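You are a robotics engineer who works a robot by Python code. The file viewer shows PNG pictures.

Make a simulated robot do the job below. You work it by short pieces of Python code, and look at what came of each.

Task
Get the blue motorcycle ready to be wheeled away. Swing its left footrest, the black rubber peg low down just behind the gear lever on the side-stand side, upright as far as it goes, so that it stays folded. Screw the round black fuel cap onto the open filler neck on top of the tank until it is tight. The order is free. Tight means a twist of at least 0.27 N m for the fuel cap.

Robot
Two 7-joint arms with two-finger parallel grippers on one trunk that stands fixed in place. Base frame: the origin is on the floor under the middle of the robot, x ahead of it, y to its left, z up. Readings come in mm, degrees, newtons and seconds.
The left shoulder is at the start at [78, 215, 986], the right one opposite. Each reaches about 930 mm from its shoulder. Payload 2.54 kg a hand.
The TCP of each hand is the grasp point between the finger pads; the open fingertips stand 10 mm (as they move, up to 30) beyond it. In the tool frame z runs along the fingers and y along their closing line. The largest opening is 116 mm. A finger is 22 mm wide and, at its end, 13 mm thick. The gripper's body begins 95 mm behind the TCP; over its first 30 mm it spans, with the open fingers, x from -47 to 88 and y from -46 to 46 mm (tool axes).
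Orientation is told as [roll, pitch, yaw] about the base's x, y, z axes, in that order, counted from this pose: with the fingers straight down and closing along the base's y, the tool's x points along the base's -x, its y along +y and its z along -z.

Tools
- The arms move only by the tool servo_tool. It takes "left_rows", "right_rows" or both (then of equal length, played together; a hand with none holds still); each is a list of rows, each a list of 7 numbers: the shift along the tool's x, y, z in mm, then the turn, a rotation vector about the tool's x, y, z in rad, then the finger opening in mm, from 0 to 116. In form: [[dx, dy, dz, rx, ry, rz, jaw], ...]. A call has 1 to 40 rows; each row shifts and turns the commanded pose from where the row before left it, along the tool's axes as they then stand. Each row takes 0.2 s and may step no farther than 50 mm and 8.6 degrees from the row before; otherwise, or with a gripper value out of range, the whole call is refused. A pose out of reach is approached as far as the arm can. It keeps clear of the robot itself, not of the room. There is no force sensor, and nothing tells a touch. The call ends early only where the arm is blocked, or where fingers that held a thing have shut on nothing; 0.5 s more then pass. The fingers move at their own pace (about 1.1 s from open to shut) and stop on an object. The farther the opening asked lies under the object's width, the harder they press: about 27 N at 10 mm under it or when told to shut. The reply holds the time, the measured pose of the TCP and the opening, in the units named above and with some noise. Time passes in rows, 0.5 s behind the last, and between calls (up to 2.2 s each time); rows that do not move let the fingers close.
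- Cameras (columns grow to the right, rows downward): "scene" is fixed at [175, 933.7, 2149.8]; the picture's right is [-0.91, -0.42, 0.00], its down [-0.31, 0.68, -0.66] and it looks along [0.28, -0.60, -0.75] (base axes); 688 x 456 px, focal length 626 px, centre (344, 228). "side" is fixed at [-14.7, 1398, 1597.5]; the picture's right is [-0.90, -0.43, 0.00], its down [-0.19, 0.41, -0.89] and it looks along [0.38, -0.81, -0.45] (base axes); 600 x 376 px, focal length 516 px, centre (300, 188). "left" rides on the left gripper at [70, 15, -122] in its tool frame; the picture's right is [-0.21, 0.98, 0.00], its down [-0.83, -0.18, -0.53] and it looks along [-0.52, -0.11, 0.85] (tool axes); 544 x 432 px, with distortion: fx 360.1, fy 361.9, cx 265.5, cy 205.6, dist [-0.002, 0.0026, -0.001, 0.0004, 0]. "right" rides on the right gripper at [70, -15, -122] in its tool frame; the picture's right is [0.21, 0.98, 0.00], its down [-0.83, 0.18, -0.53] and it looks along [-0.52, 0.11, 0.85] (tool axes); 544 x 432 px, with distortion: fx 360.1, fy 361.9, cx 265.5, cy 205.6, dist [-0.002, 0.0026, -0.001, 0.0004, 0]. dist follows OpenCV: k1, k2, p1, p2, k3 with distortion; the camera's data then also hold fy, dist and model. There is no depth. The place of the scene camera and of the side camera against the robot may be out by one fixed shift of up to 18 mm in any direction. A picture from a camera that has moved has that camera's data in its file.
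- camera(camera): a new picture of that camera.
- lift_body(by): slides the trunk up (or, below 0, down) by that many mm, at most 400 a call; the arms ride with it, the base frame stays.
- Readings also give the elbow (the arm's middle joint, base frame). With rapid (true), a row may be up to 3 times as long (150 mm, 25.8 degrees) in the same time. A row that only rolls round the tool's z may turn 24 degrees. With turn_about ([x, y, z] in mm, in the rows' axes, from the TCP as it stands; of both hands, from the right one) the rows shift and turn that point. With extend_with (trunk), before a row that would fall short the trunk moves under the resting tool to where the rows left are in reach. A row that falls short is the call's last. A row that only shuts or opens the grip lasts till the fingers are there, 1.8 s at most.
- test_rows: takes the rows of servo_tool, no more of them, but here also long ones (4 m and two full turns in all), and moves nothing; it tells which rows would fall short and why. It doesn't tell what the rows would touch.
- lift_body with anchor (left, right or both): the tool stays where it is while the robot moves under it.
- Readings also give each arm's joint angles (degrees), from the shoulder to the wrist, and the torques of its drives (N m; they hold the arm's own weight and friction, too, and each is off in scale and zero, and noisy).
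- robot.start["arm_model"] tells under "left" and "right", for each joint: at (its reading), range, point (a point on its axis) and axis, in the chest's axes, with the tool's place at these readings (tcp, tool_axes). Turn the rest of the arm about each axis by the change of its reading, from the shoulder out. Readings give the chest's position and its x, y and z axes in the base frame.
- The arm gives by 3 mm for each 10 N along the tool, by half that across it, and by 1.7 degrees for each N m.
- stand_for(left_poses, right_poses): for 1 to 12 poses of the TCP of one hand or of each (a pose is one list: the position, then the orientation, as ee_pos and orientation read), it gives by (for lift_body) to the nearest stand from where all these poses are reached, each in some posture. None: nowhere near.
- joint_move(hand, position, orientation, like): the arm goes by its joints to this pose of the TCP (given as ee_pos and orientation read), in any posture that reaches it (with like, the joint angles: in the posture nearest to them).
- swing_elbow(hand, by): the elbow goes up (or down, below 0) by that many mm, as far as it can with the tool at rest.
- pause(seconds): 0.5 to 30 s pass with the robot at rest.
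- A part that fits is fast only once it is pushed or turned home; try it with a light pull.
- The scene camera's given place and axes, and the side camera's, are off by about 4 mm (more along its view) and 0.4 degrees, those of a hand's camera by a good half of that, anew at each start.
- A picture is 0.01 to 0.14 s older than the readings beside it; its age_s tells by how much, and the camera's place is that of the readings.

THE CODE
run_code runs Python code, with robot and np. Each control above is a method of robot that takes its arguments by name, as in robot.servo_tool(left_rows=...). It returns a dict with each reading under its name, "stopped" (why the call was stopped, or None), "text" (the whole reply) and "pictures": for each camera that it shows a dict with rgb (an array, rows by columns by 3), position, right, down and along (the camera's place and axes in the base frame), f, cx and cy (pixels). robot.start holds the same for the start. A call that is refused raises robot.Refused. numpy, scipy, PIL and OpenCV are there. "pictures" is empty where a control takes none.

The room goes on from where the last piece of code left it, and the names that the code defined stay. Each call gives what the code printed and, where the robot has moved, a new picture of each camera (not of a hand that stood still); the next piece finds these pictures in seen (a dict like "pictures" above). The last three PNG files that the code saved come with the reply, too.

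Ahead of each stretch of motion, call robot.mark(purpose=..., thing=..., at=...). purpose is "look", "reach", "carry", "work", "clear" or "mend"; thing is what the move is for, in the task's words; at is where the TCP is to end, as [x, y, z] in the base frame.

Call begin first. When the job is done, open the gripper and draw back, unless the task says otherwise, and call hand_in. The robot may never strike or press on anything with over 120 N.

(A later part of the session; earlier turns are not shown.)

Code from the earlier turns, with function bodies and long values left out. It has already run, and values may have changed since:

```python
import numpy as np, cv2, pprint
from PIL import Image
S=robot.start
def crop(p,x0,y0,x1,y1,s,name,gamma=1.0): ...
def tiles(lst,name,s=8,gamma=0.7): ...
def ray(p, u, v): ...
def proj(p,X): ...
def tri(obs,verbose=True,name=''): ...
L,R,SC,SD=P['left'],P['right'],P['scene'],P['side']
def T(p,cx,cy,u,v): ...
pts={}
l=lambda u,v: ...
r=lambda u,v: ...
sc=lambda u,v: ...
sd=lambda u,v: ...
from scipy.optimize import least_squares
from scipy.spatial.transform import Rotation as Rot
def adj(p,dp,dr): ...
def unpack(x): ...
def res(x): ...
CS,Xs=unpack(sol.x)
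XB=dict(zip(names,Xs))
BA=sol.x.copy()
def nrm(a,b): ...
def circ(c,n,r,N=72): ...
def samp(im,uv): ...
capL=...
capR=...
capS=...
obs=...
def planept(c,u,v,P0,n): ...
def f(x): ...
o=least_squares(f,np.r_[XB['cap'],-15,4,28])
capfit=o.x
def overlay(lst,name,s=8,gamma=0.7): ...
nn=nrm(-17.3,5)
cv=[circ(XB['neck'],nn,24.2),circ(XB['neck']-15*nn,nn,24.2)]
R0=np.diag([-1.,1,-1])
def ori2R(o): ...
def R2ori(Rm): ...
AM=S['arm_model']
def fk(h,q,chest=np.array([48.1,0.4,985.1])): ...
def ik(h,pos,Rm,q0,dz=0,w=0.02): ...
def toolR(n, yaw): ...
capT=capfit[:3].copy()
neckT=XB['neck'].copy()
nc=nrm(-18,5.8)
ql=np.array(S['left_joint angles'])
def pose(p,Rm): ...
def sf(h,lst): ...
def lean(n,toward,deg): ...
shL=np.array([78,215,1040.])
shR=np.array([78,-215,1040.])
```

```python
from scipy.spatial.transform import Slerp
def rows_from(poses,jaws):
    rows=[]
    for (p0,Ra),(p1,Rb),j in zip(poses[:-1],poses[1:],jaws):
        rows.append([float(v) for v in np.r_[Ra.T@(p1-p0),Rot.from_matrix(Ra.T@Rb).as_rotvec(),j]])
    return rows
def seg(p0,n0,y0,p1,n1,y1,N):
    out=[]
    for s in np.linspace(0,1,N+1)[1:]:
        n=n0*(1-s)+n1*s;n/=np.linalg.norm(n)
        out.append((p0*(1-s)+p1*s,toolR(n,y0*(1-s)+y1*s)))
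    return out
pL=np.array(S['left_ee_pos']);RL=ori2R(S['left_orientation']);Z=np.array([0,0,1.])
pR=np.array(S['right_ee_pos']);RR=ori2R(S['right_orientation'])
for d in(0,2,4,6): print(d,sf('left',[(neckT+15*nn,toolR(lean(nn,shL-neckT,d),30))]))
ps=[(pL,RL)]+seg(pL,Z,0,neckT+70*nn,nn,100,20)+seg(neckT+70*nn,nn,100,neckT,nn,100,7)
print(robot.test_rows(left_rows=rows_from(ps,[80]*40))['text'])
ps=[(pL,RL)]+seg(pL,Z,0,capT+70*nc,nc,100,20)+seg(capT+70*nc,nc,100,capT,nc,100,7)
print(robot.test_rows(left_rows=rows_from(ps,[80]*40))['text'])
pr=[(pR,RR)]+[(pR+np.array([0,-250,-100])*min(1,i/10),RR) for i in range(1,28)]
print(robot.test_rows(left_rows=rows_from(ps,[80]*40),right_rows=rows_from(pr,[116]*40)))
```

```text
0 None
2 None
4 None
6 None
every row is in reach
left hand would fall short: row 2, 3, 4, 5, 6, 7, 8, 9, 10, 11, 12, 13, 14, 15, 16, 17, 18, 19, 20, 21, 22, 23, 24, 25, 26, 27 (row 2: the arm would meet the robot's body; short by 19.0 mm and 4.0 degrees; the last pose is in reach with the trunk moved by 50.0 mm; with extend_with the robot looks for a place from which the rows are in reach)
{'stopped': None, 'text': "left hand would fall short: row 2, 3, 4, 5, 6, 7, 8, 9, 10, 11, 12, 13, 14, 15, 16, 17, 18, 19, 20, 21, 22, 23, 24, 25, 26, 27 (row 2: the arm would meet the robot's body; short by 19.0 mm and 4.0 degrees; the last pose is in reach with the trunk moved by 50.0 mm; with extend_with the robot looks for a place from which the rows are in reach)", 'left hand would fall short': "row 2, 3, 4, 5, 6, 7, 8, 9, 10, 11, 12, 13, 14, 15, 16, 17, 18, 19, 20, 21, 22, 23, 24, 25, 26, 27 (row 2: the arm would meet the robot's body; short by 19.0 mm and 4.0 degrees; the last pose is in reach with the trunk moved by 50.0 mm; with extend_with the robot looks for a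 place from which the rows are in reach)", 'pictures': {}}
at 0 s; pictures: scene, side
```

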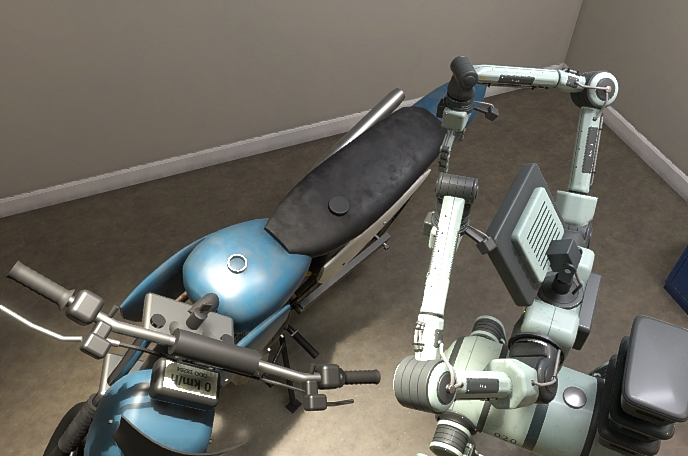

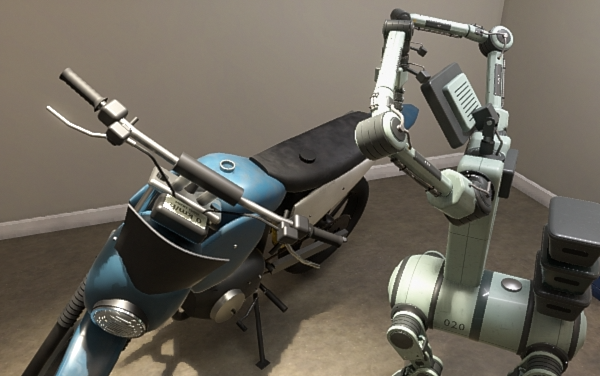

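```python
def bez(ctrl,s):
    c=[np.array(x,float) for x in ctrl]
    while len(c)>1: c=[a*(1-s)+b*s for a,b in zip(c[:-1],c[1:])]
    return c[0]
def ease(N,a=0.25):
    t=(np.arange(N)+0.5)/N; v=np.minimum(1,np.minimum(t,1-t)/a); s=np.cumsum(v); return s/s[-1]
def path(ctrl,n0,n1,y0,y1,N,a=0.2):
    out=[]
    for s in ease(N,a):
        n=n0*(1-s)+n1*s;n=n/np.linalg.norm(n)
        out.append((bez(ctrl,s),toolR(n+1e-9,y0*(1-s)+y1*s)))
    return out
def stepinfo(rows):
    r=np.array(rows);return len(r),np.linalg.norm(r[:,:3],axis=1).max(),np.degrees(np.linalg.norm(r[:,3:6],axis=1).max())
for dz in(0,30,50,65):
  for yw in (100,165):
    D=np.array([0,0,dz])
    ps=[(pL,RL)]+path([pL,pL+[250,0,0],capT+160*nc-D,capT+70*nc-D],Z,nc,0,yw,26)+seg(capT+70*nc-D,nc,yw,capT-10*nc-D,nc,yw,8)
    rows=rows_from(ps,[80]*40)
    print(dz,yw,stepinfo(rows),robot.test_rows(left_rows=rows)['text'])
fw=np.array([0.27,0.963,0]);fw/=np.linalg.norm(fw); lf=np.cross(Z,fw)
def pegR(pitch,flip=False):
    z=-lf*np.cos(np.radians(pitch))-Z*np.sin(np.radians(pitch)); y=-fw if flip else fw
    return np.stack([np.cross(y,z),y,z],1)
for pt in(0,10,20,30,40,50,60):
    print(pt,[sf('right',[(XB['pegtip'],pegR(pt,f))]) for f in(0,1)],[sf('right',[(XB['pin']+95*nn,pegR(pt,f))]) for f in(0,1)],[sf('left',[(XB['pegtip'],pegR(pt,f))]) for f in(0,1)],[sf('left',[(XB['pin']+95*nn,pegR(pt,f))]) for f in(0,1)])
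```

```text
0 100 (34, np.float64(32.88347502936293), np.float64(4.891563814853098)) left hand would fall short: row 33 (row 33: joint 2 at its end (1 is at the shoulder); short by 6.0 mm and 0.0 degrees; no clear posture reaches the last pose from here; it does with the tool turned by [-8.0, -12.0, -1.0] degrees about the base axes; with extend_with the robot looks for a place from which the rows are in reach)
0 165 (34, np.float64(32.88347502936293), np.float64(7.981906233620299)) left hand would fall short: row 34 (row 34: joint 2 at its end (1 is at the shoulder); short by 10.0 mm and 0.0 degrees; no clear posture reaches the last pose from here; it does with the tool turned by [-4.0, -14.0, 0.0] degrees about the base axes; with extend_with the robot looks for a place from which the rows are in reach)
30 100 (34, np.float64(33.74103031408439), np.float64(4.891563814853098)) left hand would fall short: row 34 (row 34: joint 2 at its end (1 is at the shoulder); short by 5.0 mm and 0.0 degrees; no clear posture reaches the last pose from here; it does with the tool turned by [-8.0, -12.0, -1.0] degrees about the base axes; with extend_with the robot looks for a place from which the rows are in reach)
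30 165 (34, np.float64(33.7410303140844), np.float64(7.981906233620299)) left hand would fall short: row 34 (row 34: joint 2 at its end (1 is at the shoulder); short by 5.0 mm and 0.0 degrees; no clear posture reaches the last pose from here; it does with the tool turned by [-4.0, -14.0, 0.0] degrees about the base axes; with extend_with the robot looks for a place from which the rows are in reach)
50 100 (34, np.float64(34.390346650187894), np.float64(4.891563814853098)) left hand would fall short: row 34 (row 34: joint 2 at its end (1 is at the shoulder); short by 3.0 mm and 0.0 degrees; no clear posture reaches the last pose from here; it does with the tool turned by [-8.0, -12.0, -1.0] degrees about the base axes; with extend_with the robot looks for a place from which the rows are in reach)
50 165 (34, np.float64(34.390346650187894), np.float64(7.981906233620299)) left hand would fall short: row 34 (row 34: joint 2 at its end (1 is at the shoulder); short by 3.0 mm and 0.0 degrees; no clear posture reaches the last pose from here; it does with the tool turned by [-4.0, -14.0, 0.0] degrees about the base axes; with extend_with the robot looks for a place from which the rows are in reach)
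65 100 (34, np.float64(34.90683322419858), np.float64(4.891563814853098)) left hand would fall short: row 34 (row 34: joint 2 at its end (1 is at the shoulder); short by 4.0 mm and 0.0 degrees; no clear posture reaches the last pose from here; it does with the tool turned by [-8.0, -12.0, -1.0] degrees about the base axes; with extend_with the robot looks for a place from which the rows are in reach)
65 165 (34, np.float64(34.906833224198586), np.float64(7.981906233620299)) left hand would fall short: row 34 (row 34: joint 2 at its end (1 is at the shoulder); short by 3.0 mm and 0.0 degrees; no clear posture reaches the last pose from here; it does with the tool turned by [-4.0, -14.0, 0.0] degrees about the base axes; with extend_with the robot looks for a place from which the rows are in reach)
code7:3: UserWarning: Gimbal lock detected. Setting third angle to zero since it is not possible to uniquely determine all angles.
  r=robot.stand_for(**{h+'_poses':[pose(p,Rm) for p,Rm in lst]}); return r['by']
0 [None, None] [None, None] [None, None] [None, None]
10 [None, None] [None, None] [None, None] [None, None]
20 [None, None] [-200.0, -200.0] [None, None] [-200.0, -200.0]
30 [None, None] [-200.0, -200.0] [None, None] [-200.0, -200.0]
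40 [None, None] [-200.0, -200.0] [None, None] [-200.0, -200.0]
50 [None, None] [-200.0, -200.0] [None, None] [None, None]
60 [None, None] [None, None] [None, None] [None, None]
at 0 s; pictures: scene, side
```

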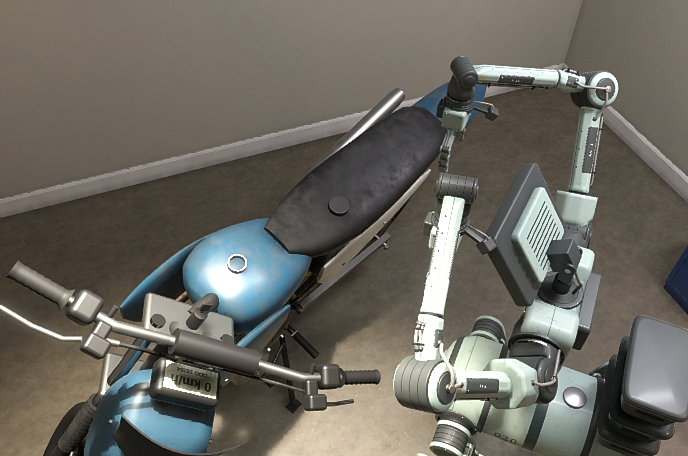

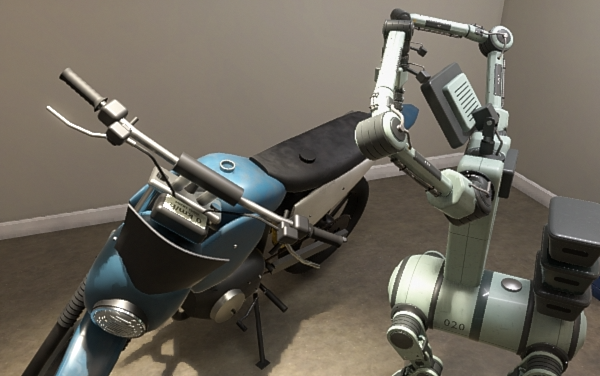

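```python
def toolcam(p,pos,Rm):
    q=dict(p); q['position']=Rm.T@(np.array(p['position'])-pos)
    for k in('right','down','along'): q[k]=Rm.T@np.array(p[k])
    return q
TL=toolcam(L,pL,RL); TR=toolcam(R,pR,RR)
print({k:TL[k] for k in('position','right','down','along')})
def padfit(tc,uv):
    # uv order: (+x,-y),(-x,-y),(+x,+y),(-x,+y)
    def f(x):
        Pn=np.array([[x[0],-x[1],x[2]],[-x[0],-x[1],x[2]],[x[0],x[1],x[2]],[-x[0],x[1],x[2]]])
        return (proj(tc,Pn)-np.array(uv)).ravel()
    o=least_squares(f,[10,50,10]); print(o.x,o.fun); return o.x
padfit(TL,[(121,188),(142.5,232.5),(415.5,127.5),(415.5,180)])
padfit(TL,[(395/4,160+235/4),(497/4,160+418/4),(380+250/4,90+240/4),(380+243/4,90+470/4)])
padfit(TL,[(355/4,160+285/4),(470/4,160+470/4),(380+298/4,90+285/4),(380+279/4,90+510/4)])
padfit(TL,[(265/4,160+420/4),(393/4,160+615/4),(380+413/4,90+388/4),(380+387/4,90+645/4)])
def pathR(ctrl,Ra,Rb,N,a=0.2):
    sl=Slerp([0,1],Rot.from_matrix([Ra,Rb]))
    return [(bez(ctrl,s),sl(min(1,s)).as_matrix()) for s in ease(N,a)]
D=np.array([0,0,220.])
for pt in(20,30,40,50):
    Rg=pegR(pt); g=XB['pegtip']+D+10*Rg[:,2]
    ps=[(pR,RR)]+pathR([pR,[450,-200,700],g-120*Rg[:,2]],RR,Rg,26)+pathR([g-120*Rg[:,2],g],Rg,Rg,8,0.01)
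    rows=rows_from(ps,[60]*40);print(pt,Rg[:,0],stepinfo(rows),robot.test_rows(right_rows=rows)['text'])
    q=np.array(S['right_joint angles'])
    for p_,R_ in ps[1:]: q,e,J=ik('right',p_-D,R_,q,-220)
    print(q,e,J[3],J[5],np.linalg.norm(J[5]-J[1]))
```

```text
{'position': array([  69.97,   17.41, -118.93]), 'right': array([-0.21,  0.98,  0.  ]), 'down': array([-0.83, -0.18, -0.53]), 'along': array([-0.52, -0.11,  0.85])}
[11.44 60.29 11.8 ] [-7.72 -0.44 -7.14 -1.35 -6.04  0.49 -5.82  0.48]
[11.2  61.61 -9.66] [-9.42 -1.05 -8.63 -1.23 -6.8   1.09 -7.17  0.16]
[ 10.89  62.01 -17.1 ] [ -8.83  -0.65 -10.04  -1.59  -7.96   0.27  -6.39   0.95]
[ 11.05  62.33 -34.44] [-11.95  -1.28 -10.29  -1.73  -8.13   1.62  -8.33   0.03]
20 [-0.33  0.09 -0.94] (34, np.float64(37.40113065848313), np.float64(3.4377271335713795)) right hand would fall short: row 15, 16, 17, 18, 19, 20, 21, 22, 23, 24, 25, 26, 27, 28, 29, 30, 31, 32, 33, 34 (row 15: joint 1, 2 at its end (1 is at the shoulder); short by 21.0 mm and 2.0 degrees; another posture of the arm reaches the last pose; with extend_with the robot looks for a place from which the rows are in reach)
[ -66.    147.     27.56  112.12 -164.     41.9   -44.25] 322.5557111881587 [ 358.07 -397.46  870.33] [ 464.79 -212.68  604.82] 418.59478219751395
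30 [-0.48  0.13 -0.87] (34, np.float64(37.186607708988696), np.float64(2.9724056537191634)) right hand would fall short: row 15, 16, 17, 18, 19, 20, 21, 22, 23, 24, 25, 27, 28, 29, 30, 31, 32, 33, 34 (row 15: joint 1, 2 at its end (1 is at the shoulder); short by 5.0 mm and 0.0 degrees; another posture of the arm reaches the last pose; with extend_with the robot looks for a place from which the rows are in reach)
[ -66.    147.     26.2   111.29 -163.76   37.04  -42.61] 306.3478227343769 [ 357.94 -397.81  870.04] [ 467.13 -220.72  600.32] 422.5318309499523
40 [-0.62  0.17 -0.77] (34, np.float64(36.99847399438743), np.float64(2.512190300772304)) right hand would fall short: row 16, 17, 18, 19, 20, 21, 22, 23, 24, 25, 27, 28, 29, 30, 31, 32, 33, 34 (row 16: joint 1, 2 at its end (1 is at the shoulder); short by 22.0 mm and 2.0 degrees; another posture of the arm reaches the last pose; with extend_with the robot looks for a place from which the rows are in reach)
[ -66.    147.     27.16  109.76 -154.31   32.32  -48.68] 293.86659913562386 [ 358.03 -397.56  870.24] [ 476.9  -220.13  604.88] 429.8144814519944
50 [-0.74  0.21 -0.64] (34, np.float64(36.84288937215523), np.float64(2.060531717823182)) right hand would fall short: row 16, 17, 18, 19, 20, 21, 22, 23, 24, 25, 27, 28, 29, 30, 31, 32, 33, 34 (row 16: joint 1, 2 at its end (1 is at the shoulder); short by 11.0 mm and 1.0 degrees; another posture of the arm reaches the last pose; with extend_with the robot looks for a place from which the rows are in reach)
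[ -66.    147.     27.99  108.09 -142.61   28.17  -57.22] 284.7193495311303 [ 358.11 -397.34  870.42] [ 487.08 -220.56  609.38] 437.6604696921616
at 0 s; pictures: scene, side
```

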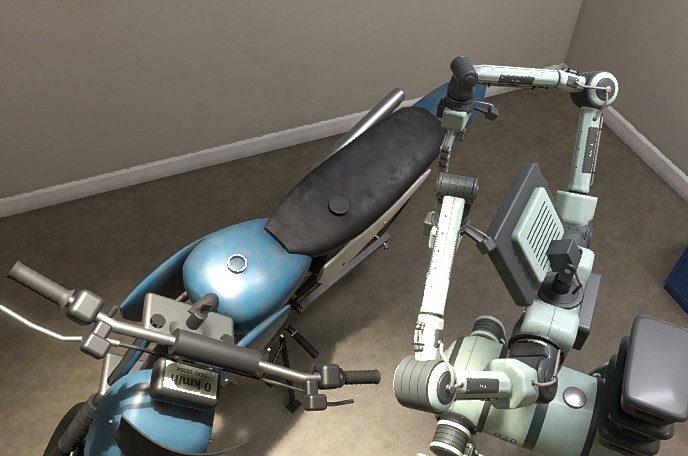

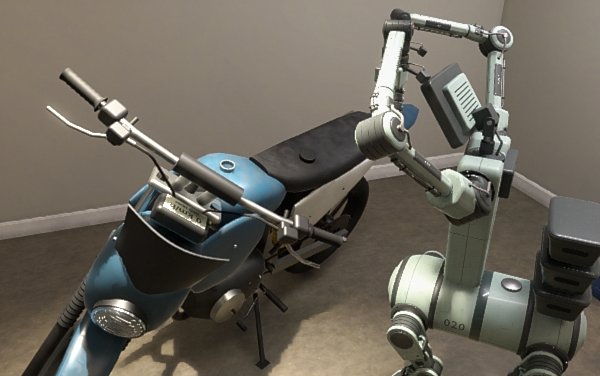

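```python
tri([(CS[0],470,378),(CS[2],195,318)],name='stem top')
tri([(CS[0],452,320),(CS[2],198,337)],name='fork top')
robot.mark(purpose='reach',thing='fuel cap',at=[float(v) for v in capT+5*nc])
r0=robot.lift_body(by=50); print(r0['text'])
def cur(r,h): return np.array(r[h+'_ee_pos']),ori2R(r[h+'_orientation'])
p0,Ra=cur(r0,'left')
YG=164
ps=[(p0,Ra)]+path([p0,p0+[250,0,0],capT+160*nc,capT+60*nc],Z,nc,0,YG,25)
jw=list(np.linspace(116,80,10)[1:])+[80]*30
rows=rows_from(ps,jw); print(stepinfo(rows))
t=robot.test_rows(left_rows=rows)['text'];print(t)
if t.startswith('every'):
    r1=robot.servo_tool(left_rows=rows); print(r1['text']); print(ps[-1][0],R2ori(ps[-1][1]))
```

```text
stem top [806.65 341.43 929.44] [4.1, 4.1]
fork top [806.51 349.74 836.82] [17.5, 17.5]
t: 1.2
left_ee_pos: [307.3, 131.8, 1182.9]
left_orientation: [-0.1, 0.0, 0.1]
left_finger_gap: 116.0
left_joint angles: [142.4, 40.6, -81.4, 104.8, -35.7, 115.2, -99.3]
left_joint torques: [10.48, -3.26, 4.88, -5.1, 0.08, 0.19, -0.18]
left_elbow: [244.5, 429.3, 1257.7]
right_ee_pos: [405.0, -258.3, 1150.1]
right_orientation: [0.0, 0.1, 0.1]
right_finger_gap: 116.0
right_joint angles: [-7.4, 138.5, 38.9, 98.2, -37.2, 101.7, -145.2]
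right_joint torques: [8.23, 6.31, 5.58, -7.15, 0.15, 0.12, 0.01]
right_elbow: [127.4, -436.7, 1301.1]
trunk travel left (down, up): [-272.0, 17.0]
chest position: [47.6, 0.1, 1034.8]
chest axes: [[1.0, 0.0, -0.0002], [0.0, 1.0, 0.0001], [0.0002, -0.0001, 1.0]]
(25, np.float64(35.81551232677665), np.float64(8.254581736832732))
every row is in reach
t: 6.5
left_ee_pos: [677.7, -206.9, 891.3]
left_orientation: [0.2, 18.9, 163.8]
left_finger_gap: 79.9
left_joint angles: [108.7, -20.7, -116.9, 37.6, -64.3, 69.9, 38.6]
left_joint torques: [20.61, 3.33, 4.28, -4.43, -0.37, -0.45, -0.18]
left_elbow: [383.7, 76.3, 1130.3]
right_ee_pos: [404.8, -258.1, 1150.6]
right_orientation: [0.0, 0.0, 0.1]
right_finger_gap: 116.0
right_joint angles: [-7.4, 138.5, 38.9, 98.2, -37.2, 101.7, -145.2]
right_joint torques: [7.53, 6.16, 5.55, -7.01, 0.09, 0.07, 0.06]
right_elbow: [128.1, -438.4, 1301.7]
left joints allow a turn about the tool's z of: [210.0, -130.0]
trunk travel left (down, up): [-272.0, 17.0]
chest position: [47.5, 0.1, 1035.1]
chest axes: [[1.0, 0.0, 0.0], [0.0, 1.0, 0.0], [0.0, 0.0, 1.0]]
[ 678.83 -207.38  890.16] [  0.46  18.79 164.08]
at 7 s; pictures: scene, right, left, side
```

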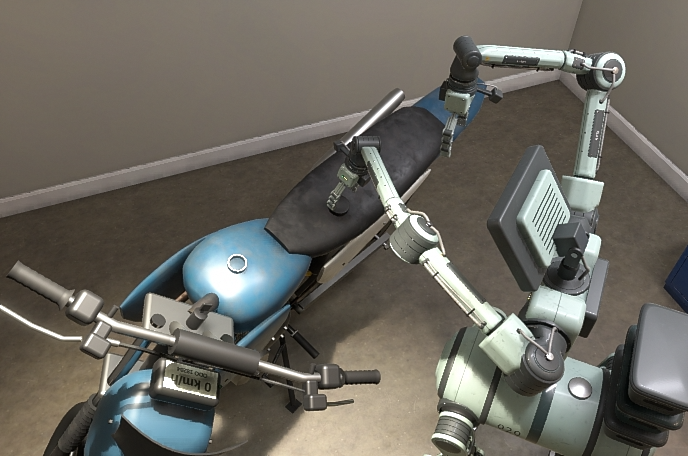

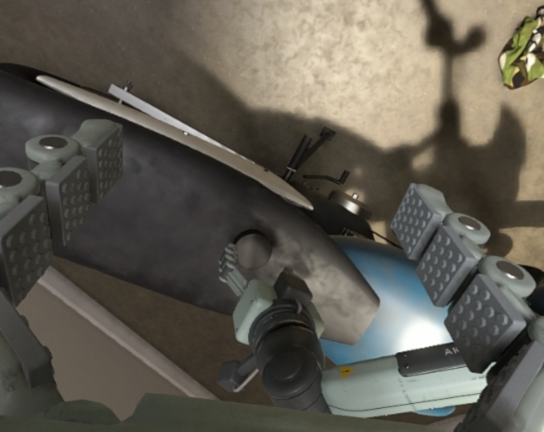

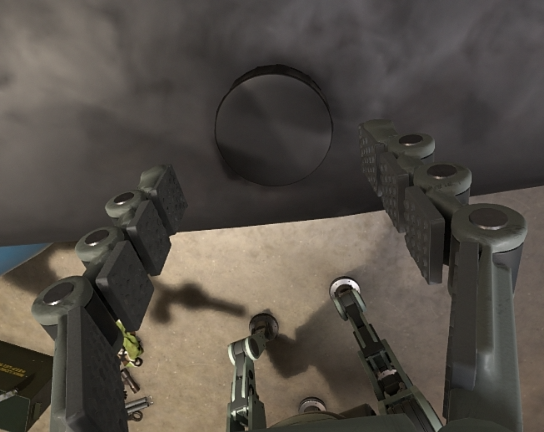

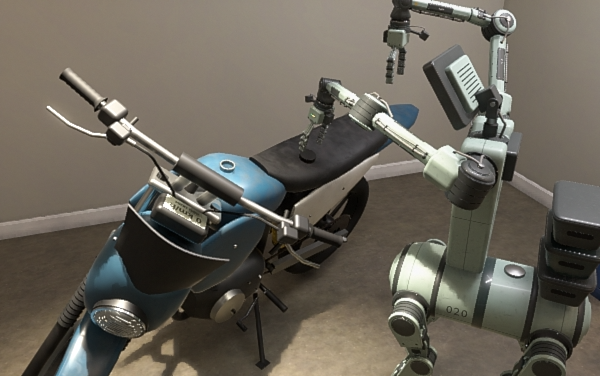

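```python
cmdL=ps[-1]
def avgpic(cam,n=6):
    rs=[robot.camera(camera=cam) for _ in range(n)]
    pp=[r['pictures'][cam] for r in rs]
    q=dict(pp[0]); q['rgb']=np.mean([p['rgb'] for p in pp],0).round().astype(np.uint8); q['f32']=np.mean([p['rgb'] for p in pp],0)
    for k in('position','right','down','along'): q[k]=np.mean([p[k] for p in pp],0)
    print(cam,'pos sd',np.std([p['position'] for p in pp],0),q['position'])
    return q,rs
L1,rs=avgpic('left'); print(rs[0].keys()); print(rs[0]['text'])
print(r1['pictures']['left']['position'] if r1['pictures'] else None, seen['left']['position'])
tc=toolcam(L1,*cur(r1,'left'));print(tc['position'],toolcam(L1,*cmdL)['position'])
crop(L1,195,45,355,205,6,'a.png',0.55)
crop(L1,100,150,210,290,7,'b.png',0.5);crop(L1,345,105,455,245,7,'c.png',0.5)
print(proj(L1,capT))
```

```text
left pos sd [0. 0. 0.] [ 700.  -227.8 1027.4]
dict_keys(['stopped', 'text', 'taken', 'pictures'])
taken
None [ 700.  -227.8 1027.4]
[  69.86   14.27 -119.89] [  68.8    14.81 -121.44]
[[267.68 135.5 ]]
at 7 s; pictures: a.png, b.png, c.png
```

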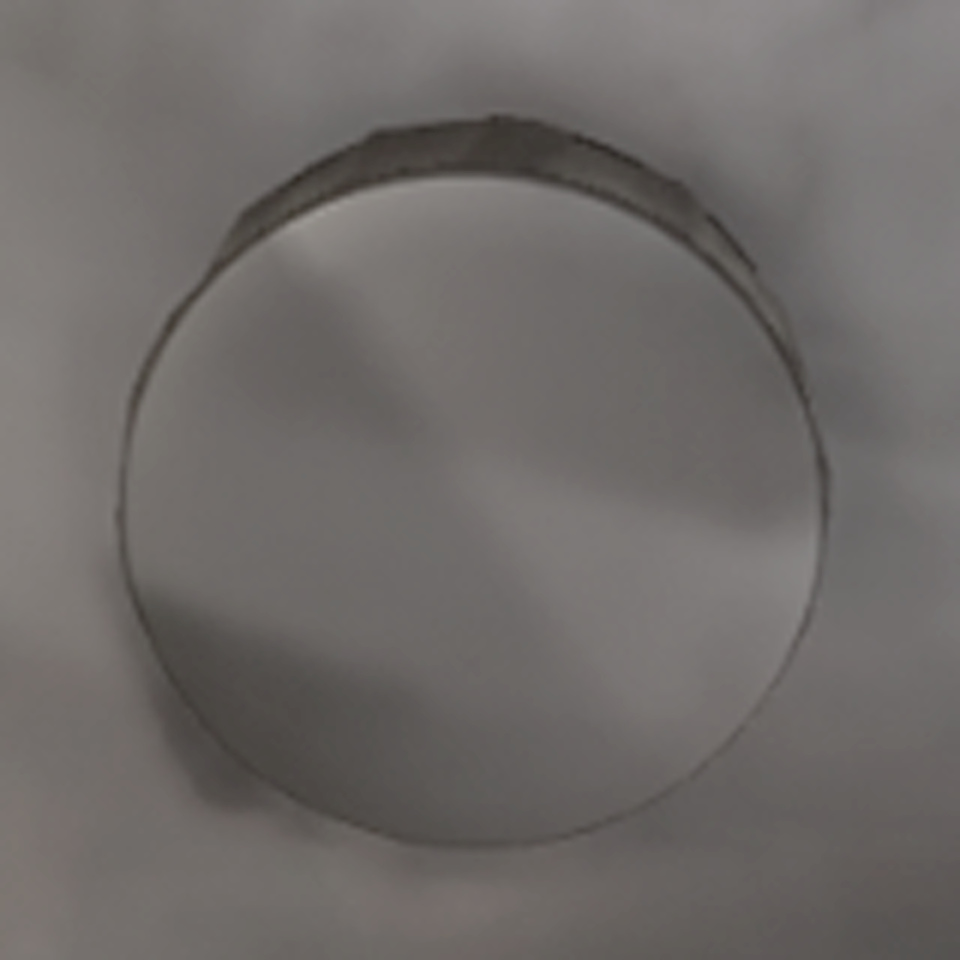

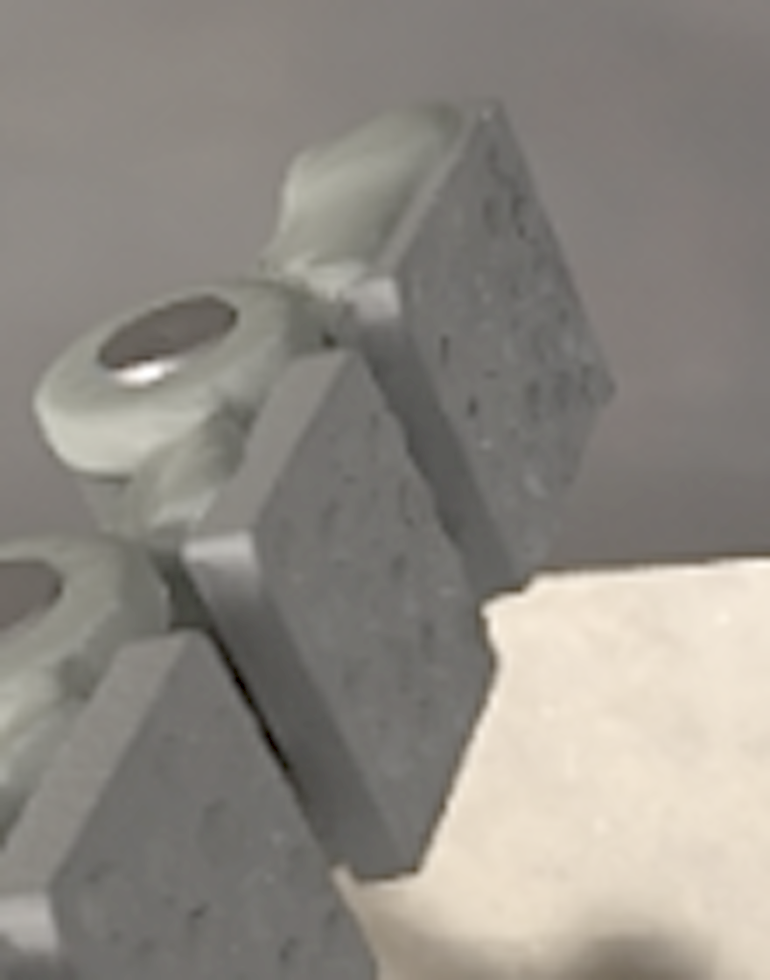

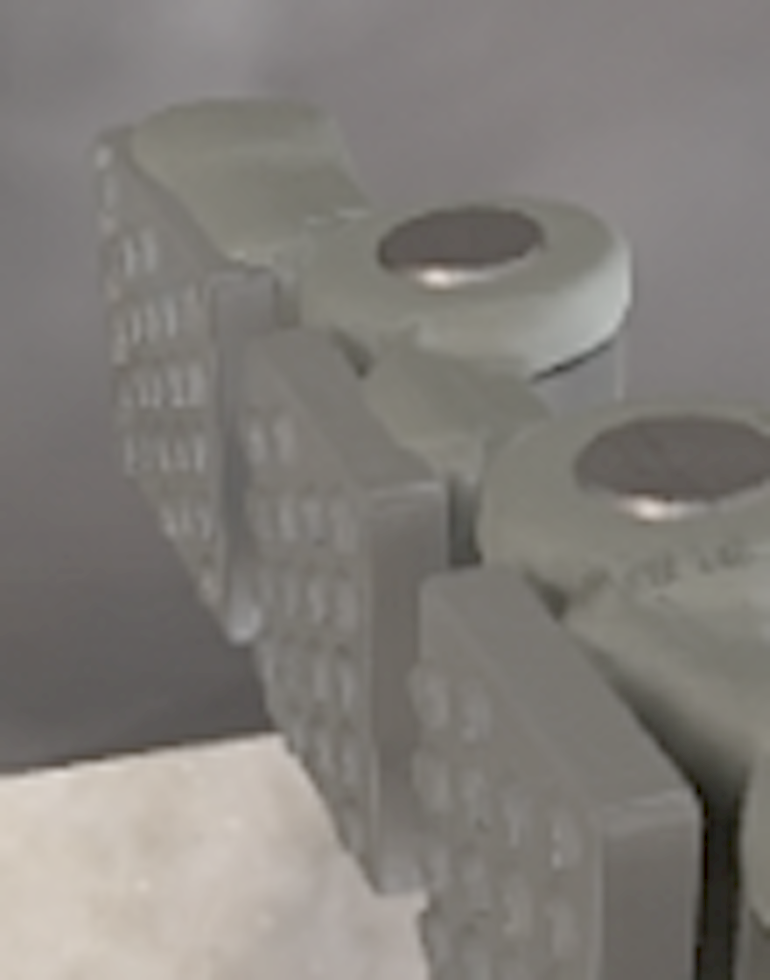

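```python
tc0=toolcam(L1,*cmdL); print([tc0[k] for k in('right','down','along')])
np.set_printoptions(precision=3)
print([TL[k] for k in('right','down','along')]);print([tc0[k] for k in('right','down','along')]);print([tc[k] for k in('right','down','along')])
for r_,P_ in((S,L),(r1,L1)):
    p_,R_,_,_=fk('left',r_['left_joint angles'],np.array(r_['chest position'])); t_=toolcam(P_,p_,R_); print(p_,t_['position'],t_['along'],t_['right'])
b_=lambda u,v:(100+u/7,150+v/7); c_=lambda u,v:(345+u/7,105+v/7)
quads=[[(121,188),(142.5,232.5),(415.5,127.5),(415.5,180)],
[(395/4,160+235/4),(497/4,160+418/4),(380+250/4,90+240/4),(380+243/4,90+470/4)],
[(355/4,160+285/4),(470/4,160+470/4),(380+298/4,90+285/4),(380+279/4,90+510/4)],
[(265/4,160+420/4),(393/4,160+615/4),(380+413/4,90+388/4),(380+387/4,90+645/4)],
[b_(495,100),b_(616,395),c_(98,140),c_(125,470)],
[b_(398,280),b_(530,588),c_(212,280),c_(228,642)],
[b_(355,350),b_(497,665),c_(250,345),c_(268,700)],
[b_(253,535),b_(420,873),c_(368,495),c_(375,892)]]
tcn=dict(tc); tcn['position']=np.array([70,15,-121.])
def f(x):
    c=adj(tcn,x[:3],np.radians(x[3:6])); r=list(x[:3]/2)+list(x[3:6]/0.25)
    for i,qd in enumerate(quads):
        w,g,z=x[6+3*i:9+3*i]
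        r+=list((proj(c,np.array([[w,-g,z],[-w,-g,z],[w,g,z],[-w,g,z]]))-np.array(qd)).ravel()/0.8)
    return r
o=least_squares(f,np.r_[np.zeros(6),np.tile([11,50,0],8)]); print(o.cost,o.x[:6]);print(o.x[6:].reshape(-1,3))
TC=adj(tcn,o.x[:3],np.radians(o.x[3:6]))
a_=lambda u,v:(195+u/6,45+v/6)
ce=[a_(*q) for q in[(125,500),(140,400),(190,310),(270,235),(370,190),(470,175),(570,188),(670,232),(750,305),(805,405),(823,510),(805,620),(755,715),(680,785),(580,832),(480,846),(380,832),(280,785),(200,715),(145,620)]]
def fitc(c,uvs,x0,rfix=None):
    def f(x):
        n=nrm(x[3],x[4]); cc=x[:3]
        return [np.linalg.norm(planept(c,u,v,cc,n)-cc)-rfix for u,v in uvs]
    o=least_squares(f,x0);return o.x,o.cost
for rr in(29.5,30,30.5,31): print(rr,fitc(TC,ce,[0,0,60,0,0],rr))
```

```text
[array([-0.22,  0.98,  0.  ]), array([-0.83, -0.18, -0.53]), array([-0.52, -0.12,  0.85])]
[array([-0.213,  0.977,  0.   ]), array([-0.826, -0.18 , -0.534]), array([-0.521, -0.114,  0.846])]
[array([-0.219,  0.976,  0.003]), array([-0.826, -0.184, -0.532]), array([-0.519, -0.119,  0.847])]
[array([-0.215,  0.977, -0.   ]), array([-0.826, -0.182, -0.533]), array([-0.521, -0.114,  0.846])]
[ 306.104  133.14  1132.703] [  70.427   15.999 -121.463] [-0.521 -0.113  0.846] [-0.212  0.977  0.   ]
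[ 677.492 -206.674  890.179] [  70.45    14.443 -120.875] [-0.521 -0.114  0.846] [-0.214  0.977  0.   ]
7.79322384459363 [ 0.138 -0.676 -0.    -0.192  0.094  0.166]
[[ 11.5    59.764   9.61 ]
 [ 11.262  60.947 -11.93 ]
 [ 10.955  61.294 -19.37 ]
 [ 11.137  61.482 -36.733]
 [ 11.265  41.526  24.373]
 [ 11.07   42.496   2.401]
 [ 10.788  42.766  -4.897]
 [ 11.057  43.18  -22.025]]
29.5 (array([ 3.926,  4.269, 52.768, -0.666,  4.15 ]), np.float64(0.06608228768562249))
30 (array([ 2.804,  4.098, 55.713, -0.666,  4.15 ]), np.float64(0.06834134894233368))
30.5 (array([ 1.681,  3.928, 58.658, -0.666,  4.15 ]), np.float64(0.07063837761510601))
31 (array([ 0.559,  3.757, 61.603, -0.666,  4.15 ]), np.float64(0.07297337370404125))
at 7 s; pictures: none, as the robot has not moved
```

```python
def worldcam(tcam,pos,Rm,pic=None):
    q=dict(tcam); q['position']=pos+Rm@tcam['position']
    for k in('right','down','along'): q[k]=Rm@tcam[k]
    if pic is not None: q['rgb']=pic['rgb']
    return q
def toolpose_from_pic(p,tcam=tcn):
    A=np.stack([tcam[k] for k in('right','down','along')],1);B=np.stack([p[k] for k in('right','down','along')],1)
    Rm=Rot.from_matrix(B@A.T).as_matrix(); return np.array(p['position'])-Rm@tcam['position'],Rm
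def calL(p): return worldcam(TC,*toolpose_from_pic(p),p)
W0,W1=calL(L),calL(L1)
def f(x):
    n=nrm(x[3],x[4]); cc=x[:3]
    r=[(np.linalg.norm(planept(W1,u,v,cc,n)-cc)-x[5])/0.3 for u,v in ce]
    r+=[(np.linalg.norm(planept(W1,*a_(*q),cc-x[6]*n,n)-cc+x[6]*n)-x[5])/0.5 for q in[(240,215),(300,172),(375,133),(440,122),(500,117),(590,140),(685,185),(755,265)]]
    for c,uvs in((W0,obs[0][1]),(CS[1],obs[1][1]),(CS[2],obs[2][1])):
        r+=[(np.linalg.norm(planept(c,u,v,cc,n)-cc)-x[5])/3 for u,v in uvs]
    return r
o=least_squares(f,np.r_[capfit,17]);print(o.x,o.cost)
cf2=o.x; print('tool',cmdL[1].T@(cf2[:3]-cmdL[0]),cmdL[1].T@nrm(*cf2[3:5]))
uvc=proj(W1,cf2[:3])[0]
tri([(W0,*pts['cap'][0][1:]),(W1,*uvc)],name='L0+L1')
tri([(CS[1],*pts['cap'][1][1:]),(W1,*uvc)],name='R+L1')
tri([(R,*pts['cap'][1][1:]),(W1,*uvc)],name='Rraw+L1')
tri([(CS[3],*pts['cap'][3][1:]),(W1,*uvc)],name='SD+L1')
def fixcam(p,i): return adj(p,BA[6*i:6*i+3]+(BA[24:27] if i>1 else 0),np.radians(BA[6*i+3:6*i+6]))
SD1=fixcam(avgpic('side')[0],3);SC1=fixcam(avgpic('scene')[0],2);R1=fixcam(avgpic('right')[0],1)
def padpts(pos,Rm,g,zt):
    return np.array([pos+Rm@[x,s*g,z] for s in(-1,1) for x,z in[(x,zt) for x in np.linspace(-11,11,8)]+[(x,z) for x in(-11,11) for z in np.linspace(zt-22,zt,6)]])
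cvs=[padpts(*cmdL,41.5,24.4),circ(cf2[:3],nrm(*cf2[3:5]),cf2[5])]
overlay([(SD1,310,145,30,cvs),(SC1,338,195,30,cvs),(R1,250,260,30,cvs),(W0,123,328,30,cvs)],'a.png')
```

```text
[ 696.696 -215.787  832.937  -16.864    9.516   30.912   21.76 ] 12.496482673288824
tool [ 0.018  2.696 60.474] [ 0.003 -0.066 -0.998]
L0+L1 [ 697.211 -215.127  832.764] [0.8, 0.8]
R+L1 [ 696.578 -214.701  832.931] [1.1, 1.1]
Rraw+L1 [ 696.64  -215.635  830.004] [0.0, 0.0]
SD+L1 [ 697.302 -215.469  832.455] [0.7, 0.7]
side pos sd [0. 0. 0.] [ -14.7 1398.  1597.5]
scene pos sd [0. 0. 0.] [ 175.   933.7 2149.8]
right pos sd [0. 0. 0.] [ 337.5 -274.  1272.7]
at 7 s; pictures: a.png
```

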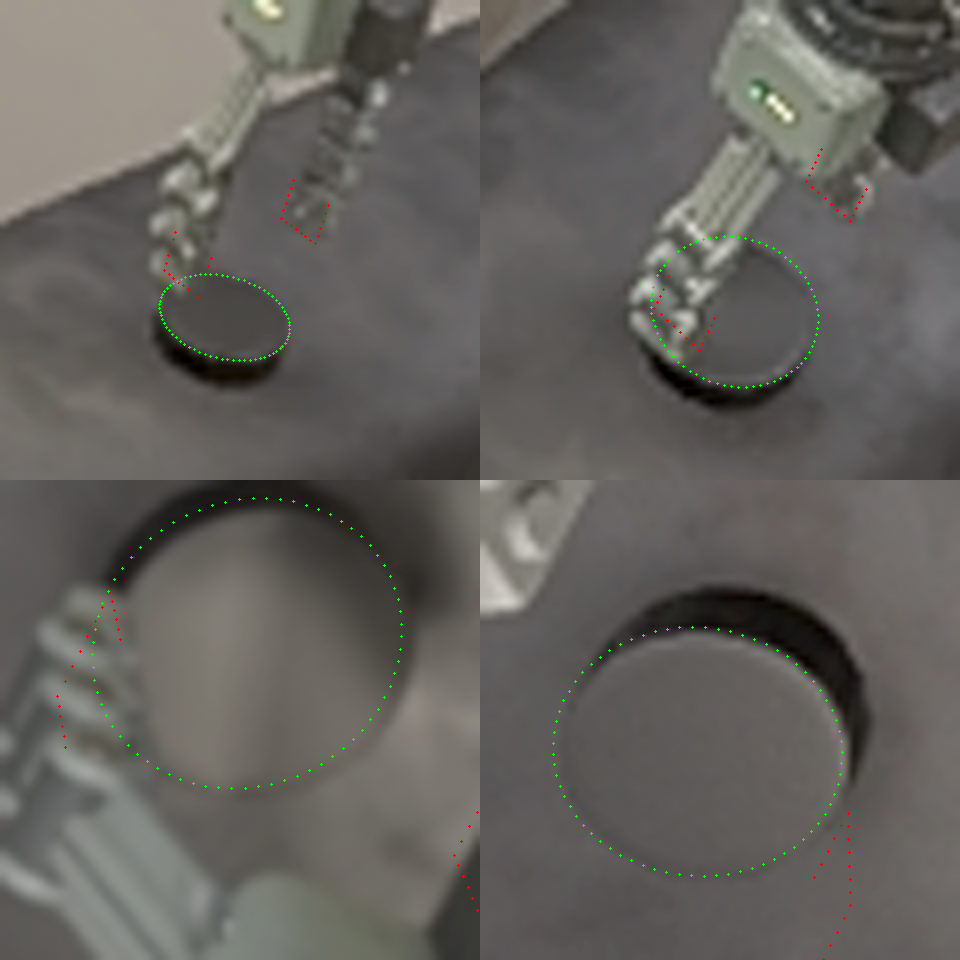

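```python
capT=np.array([696.7,-215.8,832.7]); nc2=nrm(-17.1,8.8)
g=capT+14*nc2
robot.mark(purpose='reach',thing='fuel cap',at=[float(v) for v in g])
ps=[cmdL]+path([cmdL[0],capT+35*nc2,g],nc,nc2,YG,YG,6,0.3)
rows=rows_from(ps,[80,80,80,80,76,72])+[[0,0,0,0,0,0,45]]
t=robot.test_rows(left_rows=rows)['text'];print(t)
if t.startswith('every'):
    r2=robot.servo_tool(left_rows=rows); print(r2['text']); cmdL=ps[-1]; print(cmdL[0],R2ori(cmdL[1]))
    L2,_=avgpic('left'); crop(L2,160,80,380,280,4,'a.png',0.55)
```

```text
every row is in reach
t: 8.5
left_ee_pos: [691.5, -212.3, 846.5]
left_orientation: [3.9, 18.9, 165.0]
left_finger_gap: 63.3
left_joint angles: [102.5, -21.5, -117.2, 33.2, -65.0, 65.8, 36.3]
left_joint torques: [21.06, 2.03, 4.28, -4.21, -0.23, -0.42, -0.14]
left_elbow: [392.3, 69.4, 1098.6]
right_ee_pos: [404.8, -258.2, 1150.6]
right_orientation: [0.0, 0.0, 0.1]
right_finger_gap: 116.0
right_joint angles: [-7.4, 138.5, 38.9, 98.2, -37.2, 101.7, -145.2]
right_joint torques: [7.88, 5.72, 5.46, -7.04, 0.08, 0.07, 0.04]
right_elbow: [128.1, -438.4, 1301.7]
left joints allow a turn about the tool's z of: [210.0, -130.0]
trunk travel left (down, up): [-272.0, 17.0]
chest position: [47.5, 0.1, 1035.1]
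chest axes: [[1.0, 0.0, 0.0], [0.0, 1.0, 0.0001], [0.0, -0.0001, 1.0]]
[ 692.628 -213.751  845.937] [  3.663  18.66  164.602]
left pos sd [0. 0. 0.] [ 714.  -225.7  983.8]
at 9 s; pictures: scene, left, side, a.png
```

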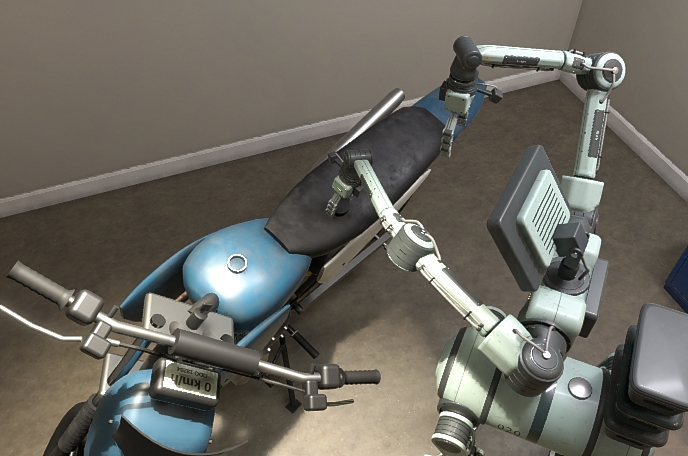

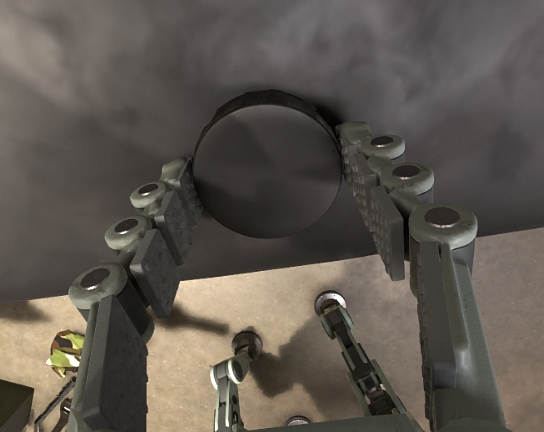

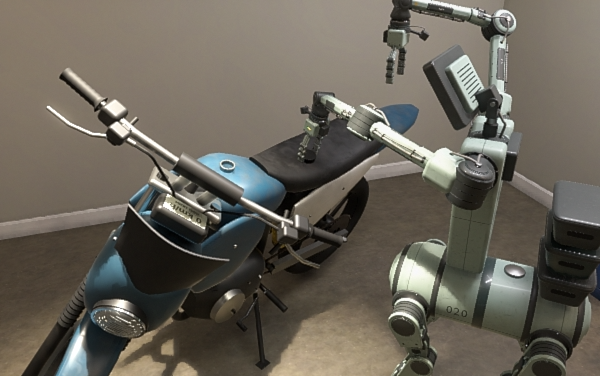

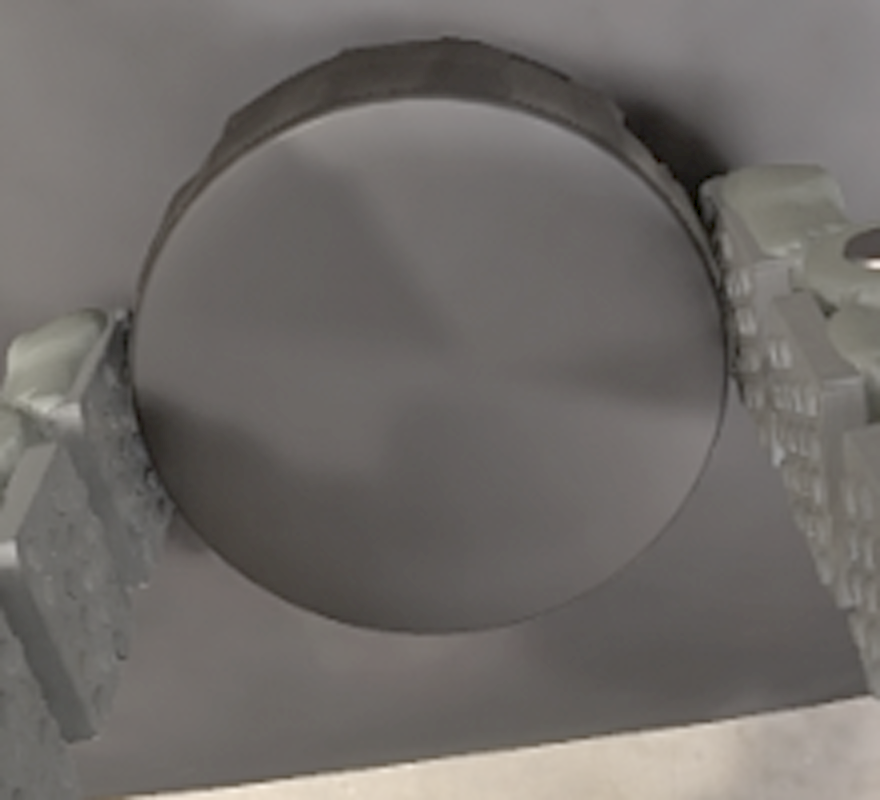

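```python
s1=tri([(CS[0],251,332),(CS[1],388,327),(CS[2],290,252)],name='seat front L');s2=tri([(CS[0],250,382),(CS[1],370,371),(CS[2],265,227)],name='seat front top')
def bike(p): 
    up=nn; f_=fw-(fw@up)*up; f_/=np.linalg.norm(f_); l_=np.cross(up,f_)
    return (np.array(p)-neckT)@np.stack([f_,l_,up],1)
print(bike(s1),bike(s2),bike(capT))
hov=neckT+78*nn-55*fw
robot.mark(purpose='carry',thing='fuel cap',at=[float(v) for v in neckT+22*nn])
N=22; ps=[cmdL]
for s in ease(N,0.2):
    n=nc2*(1-s)+nn*s;n/=np.linalg.norm(n); sy=np.clip((s-0.03)/0.97,0,1)
    ps.append((bez([cmdL[0],cmdL[0]+140*nn,hov-170*fw+10*nn,hov],s),toolR(n,YG+(298-YG)*sy)))
for p_,_ in ps[::2]: print(bike(p_-34*nn))
rows=rows_from(ps,[45]*40);print(stepinfo(rows))
t=robot.test_rows(left_rows=rows)['text'];print(t)
if t.startswith('every') and max(bike(s1)[2],bike(s2)[2])<5:
    r3=robot.servo_tool(left_rows=rows); print(r3['text']); cmdL=ps[-1]; print(cmdL[0],R2ori(cmdL[1]))
    L3,_=avgpic('left'); crop(L3,150,0,390,250,4,'a.png',0.8)
```

```text
seat front L [739.907  13.395 845.169] [6.5, 6.8, 0.5]
seat front top [815.18   -3.04  885.442] [4.3, 5.8, 7.9]
[-150.828   52.102  -60.702] [-146.334  -33.476  -46.059] [-383.174   36.652  -78.84 ]
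[-382.303   36.835  -98.868]
[-381.992   36.763  -88.295]
[-377.446   35.741  -59.51 ]
[-361.652   32.403  -24.762]
[-336.136   27.453    1.916]
[-302.163   21.537   21.439]
[-261.      15.298   34.719]
[-213.91     9.381   42.67 ]
[-162.16     4.432   46.204]
[-107.014    1.094   46.235]
[-68.117   0.072  44.716]
[-55.     -0.     43.992]
(22, np.float64(27.957002164260903), np.float64(7.803734312888427))
every row is in reach
t: 13.5
left_ee_pos: [771.4, 104.8, 994.8]
left_orientation: [13.2, -12.2, -63.4]
left_finger_gap: 63.3
left_joint angles: [118.8, 9.4, -125.8, 43.3, -52.5, 74.5, 144.0]
left_joint torques: [23.61, 0.72, 5.11, -5.2, -0.08, -0.36, -0.18]
left_elbow: [390.1, 255.5, 1190.5]
right_ee_pos: [404.9, -258.1, 1150.6]
right_orientation: [0.0, 0.0, 0.1]
right_finger_gap: 116.0
right_joint angles: [-7.4, 138.5, 38.9, 98.1, -37.2, 101.8, -145.2]
right_joint torques: [7.64, 6.2, 5.48, -7.01, 0.11, 0.08, 0.05]
right_elbow: [129.5, -435.6, 1299.9]
left joints allow a turn about the tool's z of: [320.0, -30.0]
trunk travel left (down, up): [-272.0, 17.0]
chest position: [47.6, 0.1, 1034.5]
chest axes: [[1.0, 0.0, -0.0001], [0.0, 1.0, -0.0001], [0.0001, 0.0001, 1.0]]
[772.412 103.826 993.153] [ 13.167 -12.276 -63.422]
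left pos sd [0. 0. 0.] [ 717.8  182.6 1098.2]
at 14 s; pictures: scene, left, side, a.png
```

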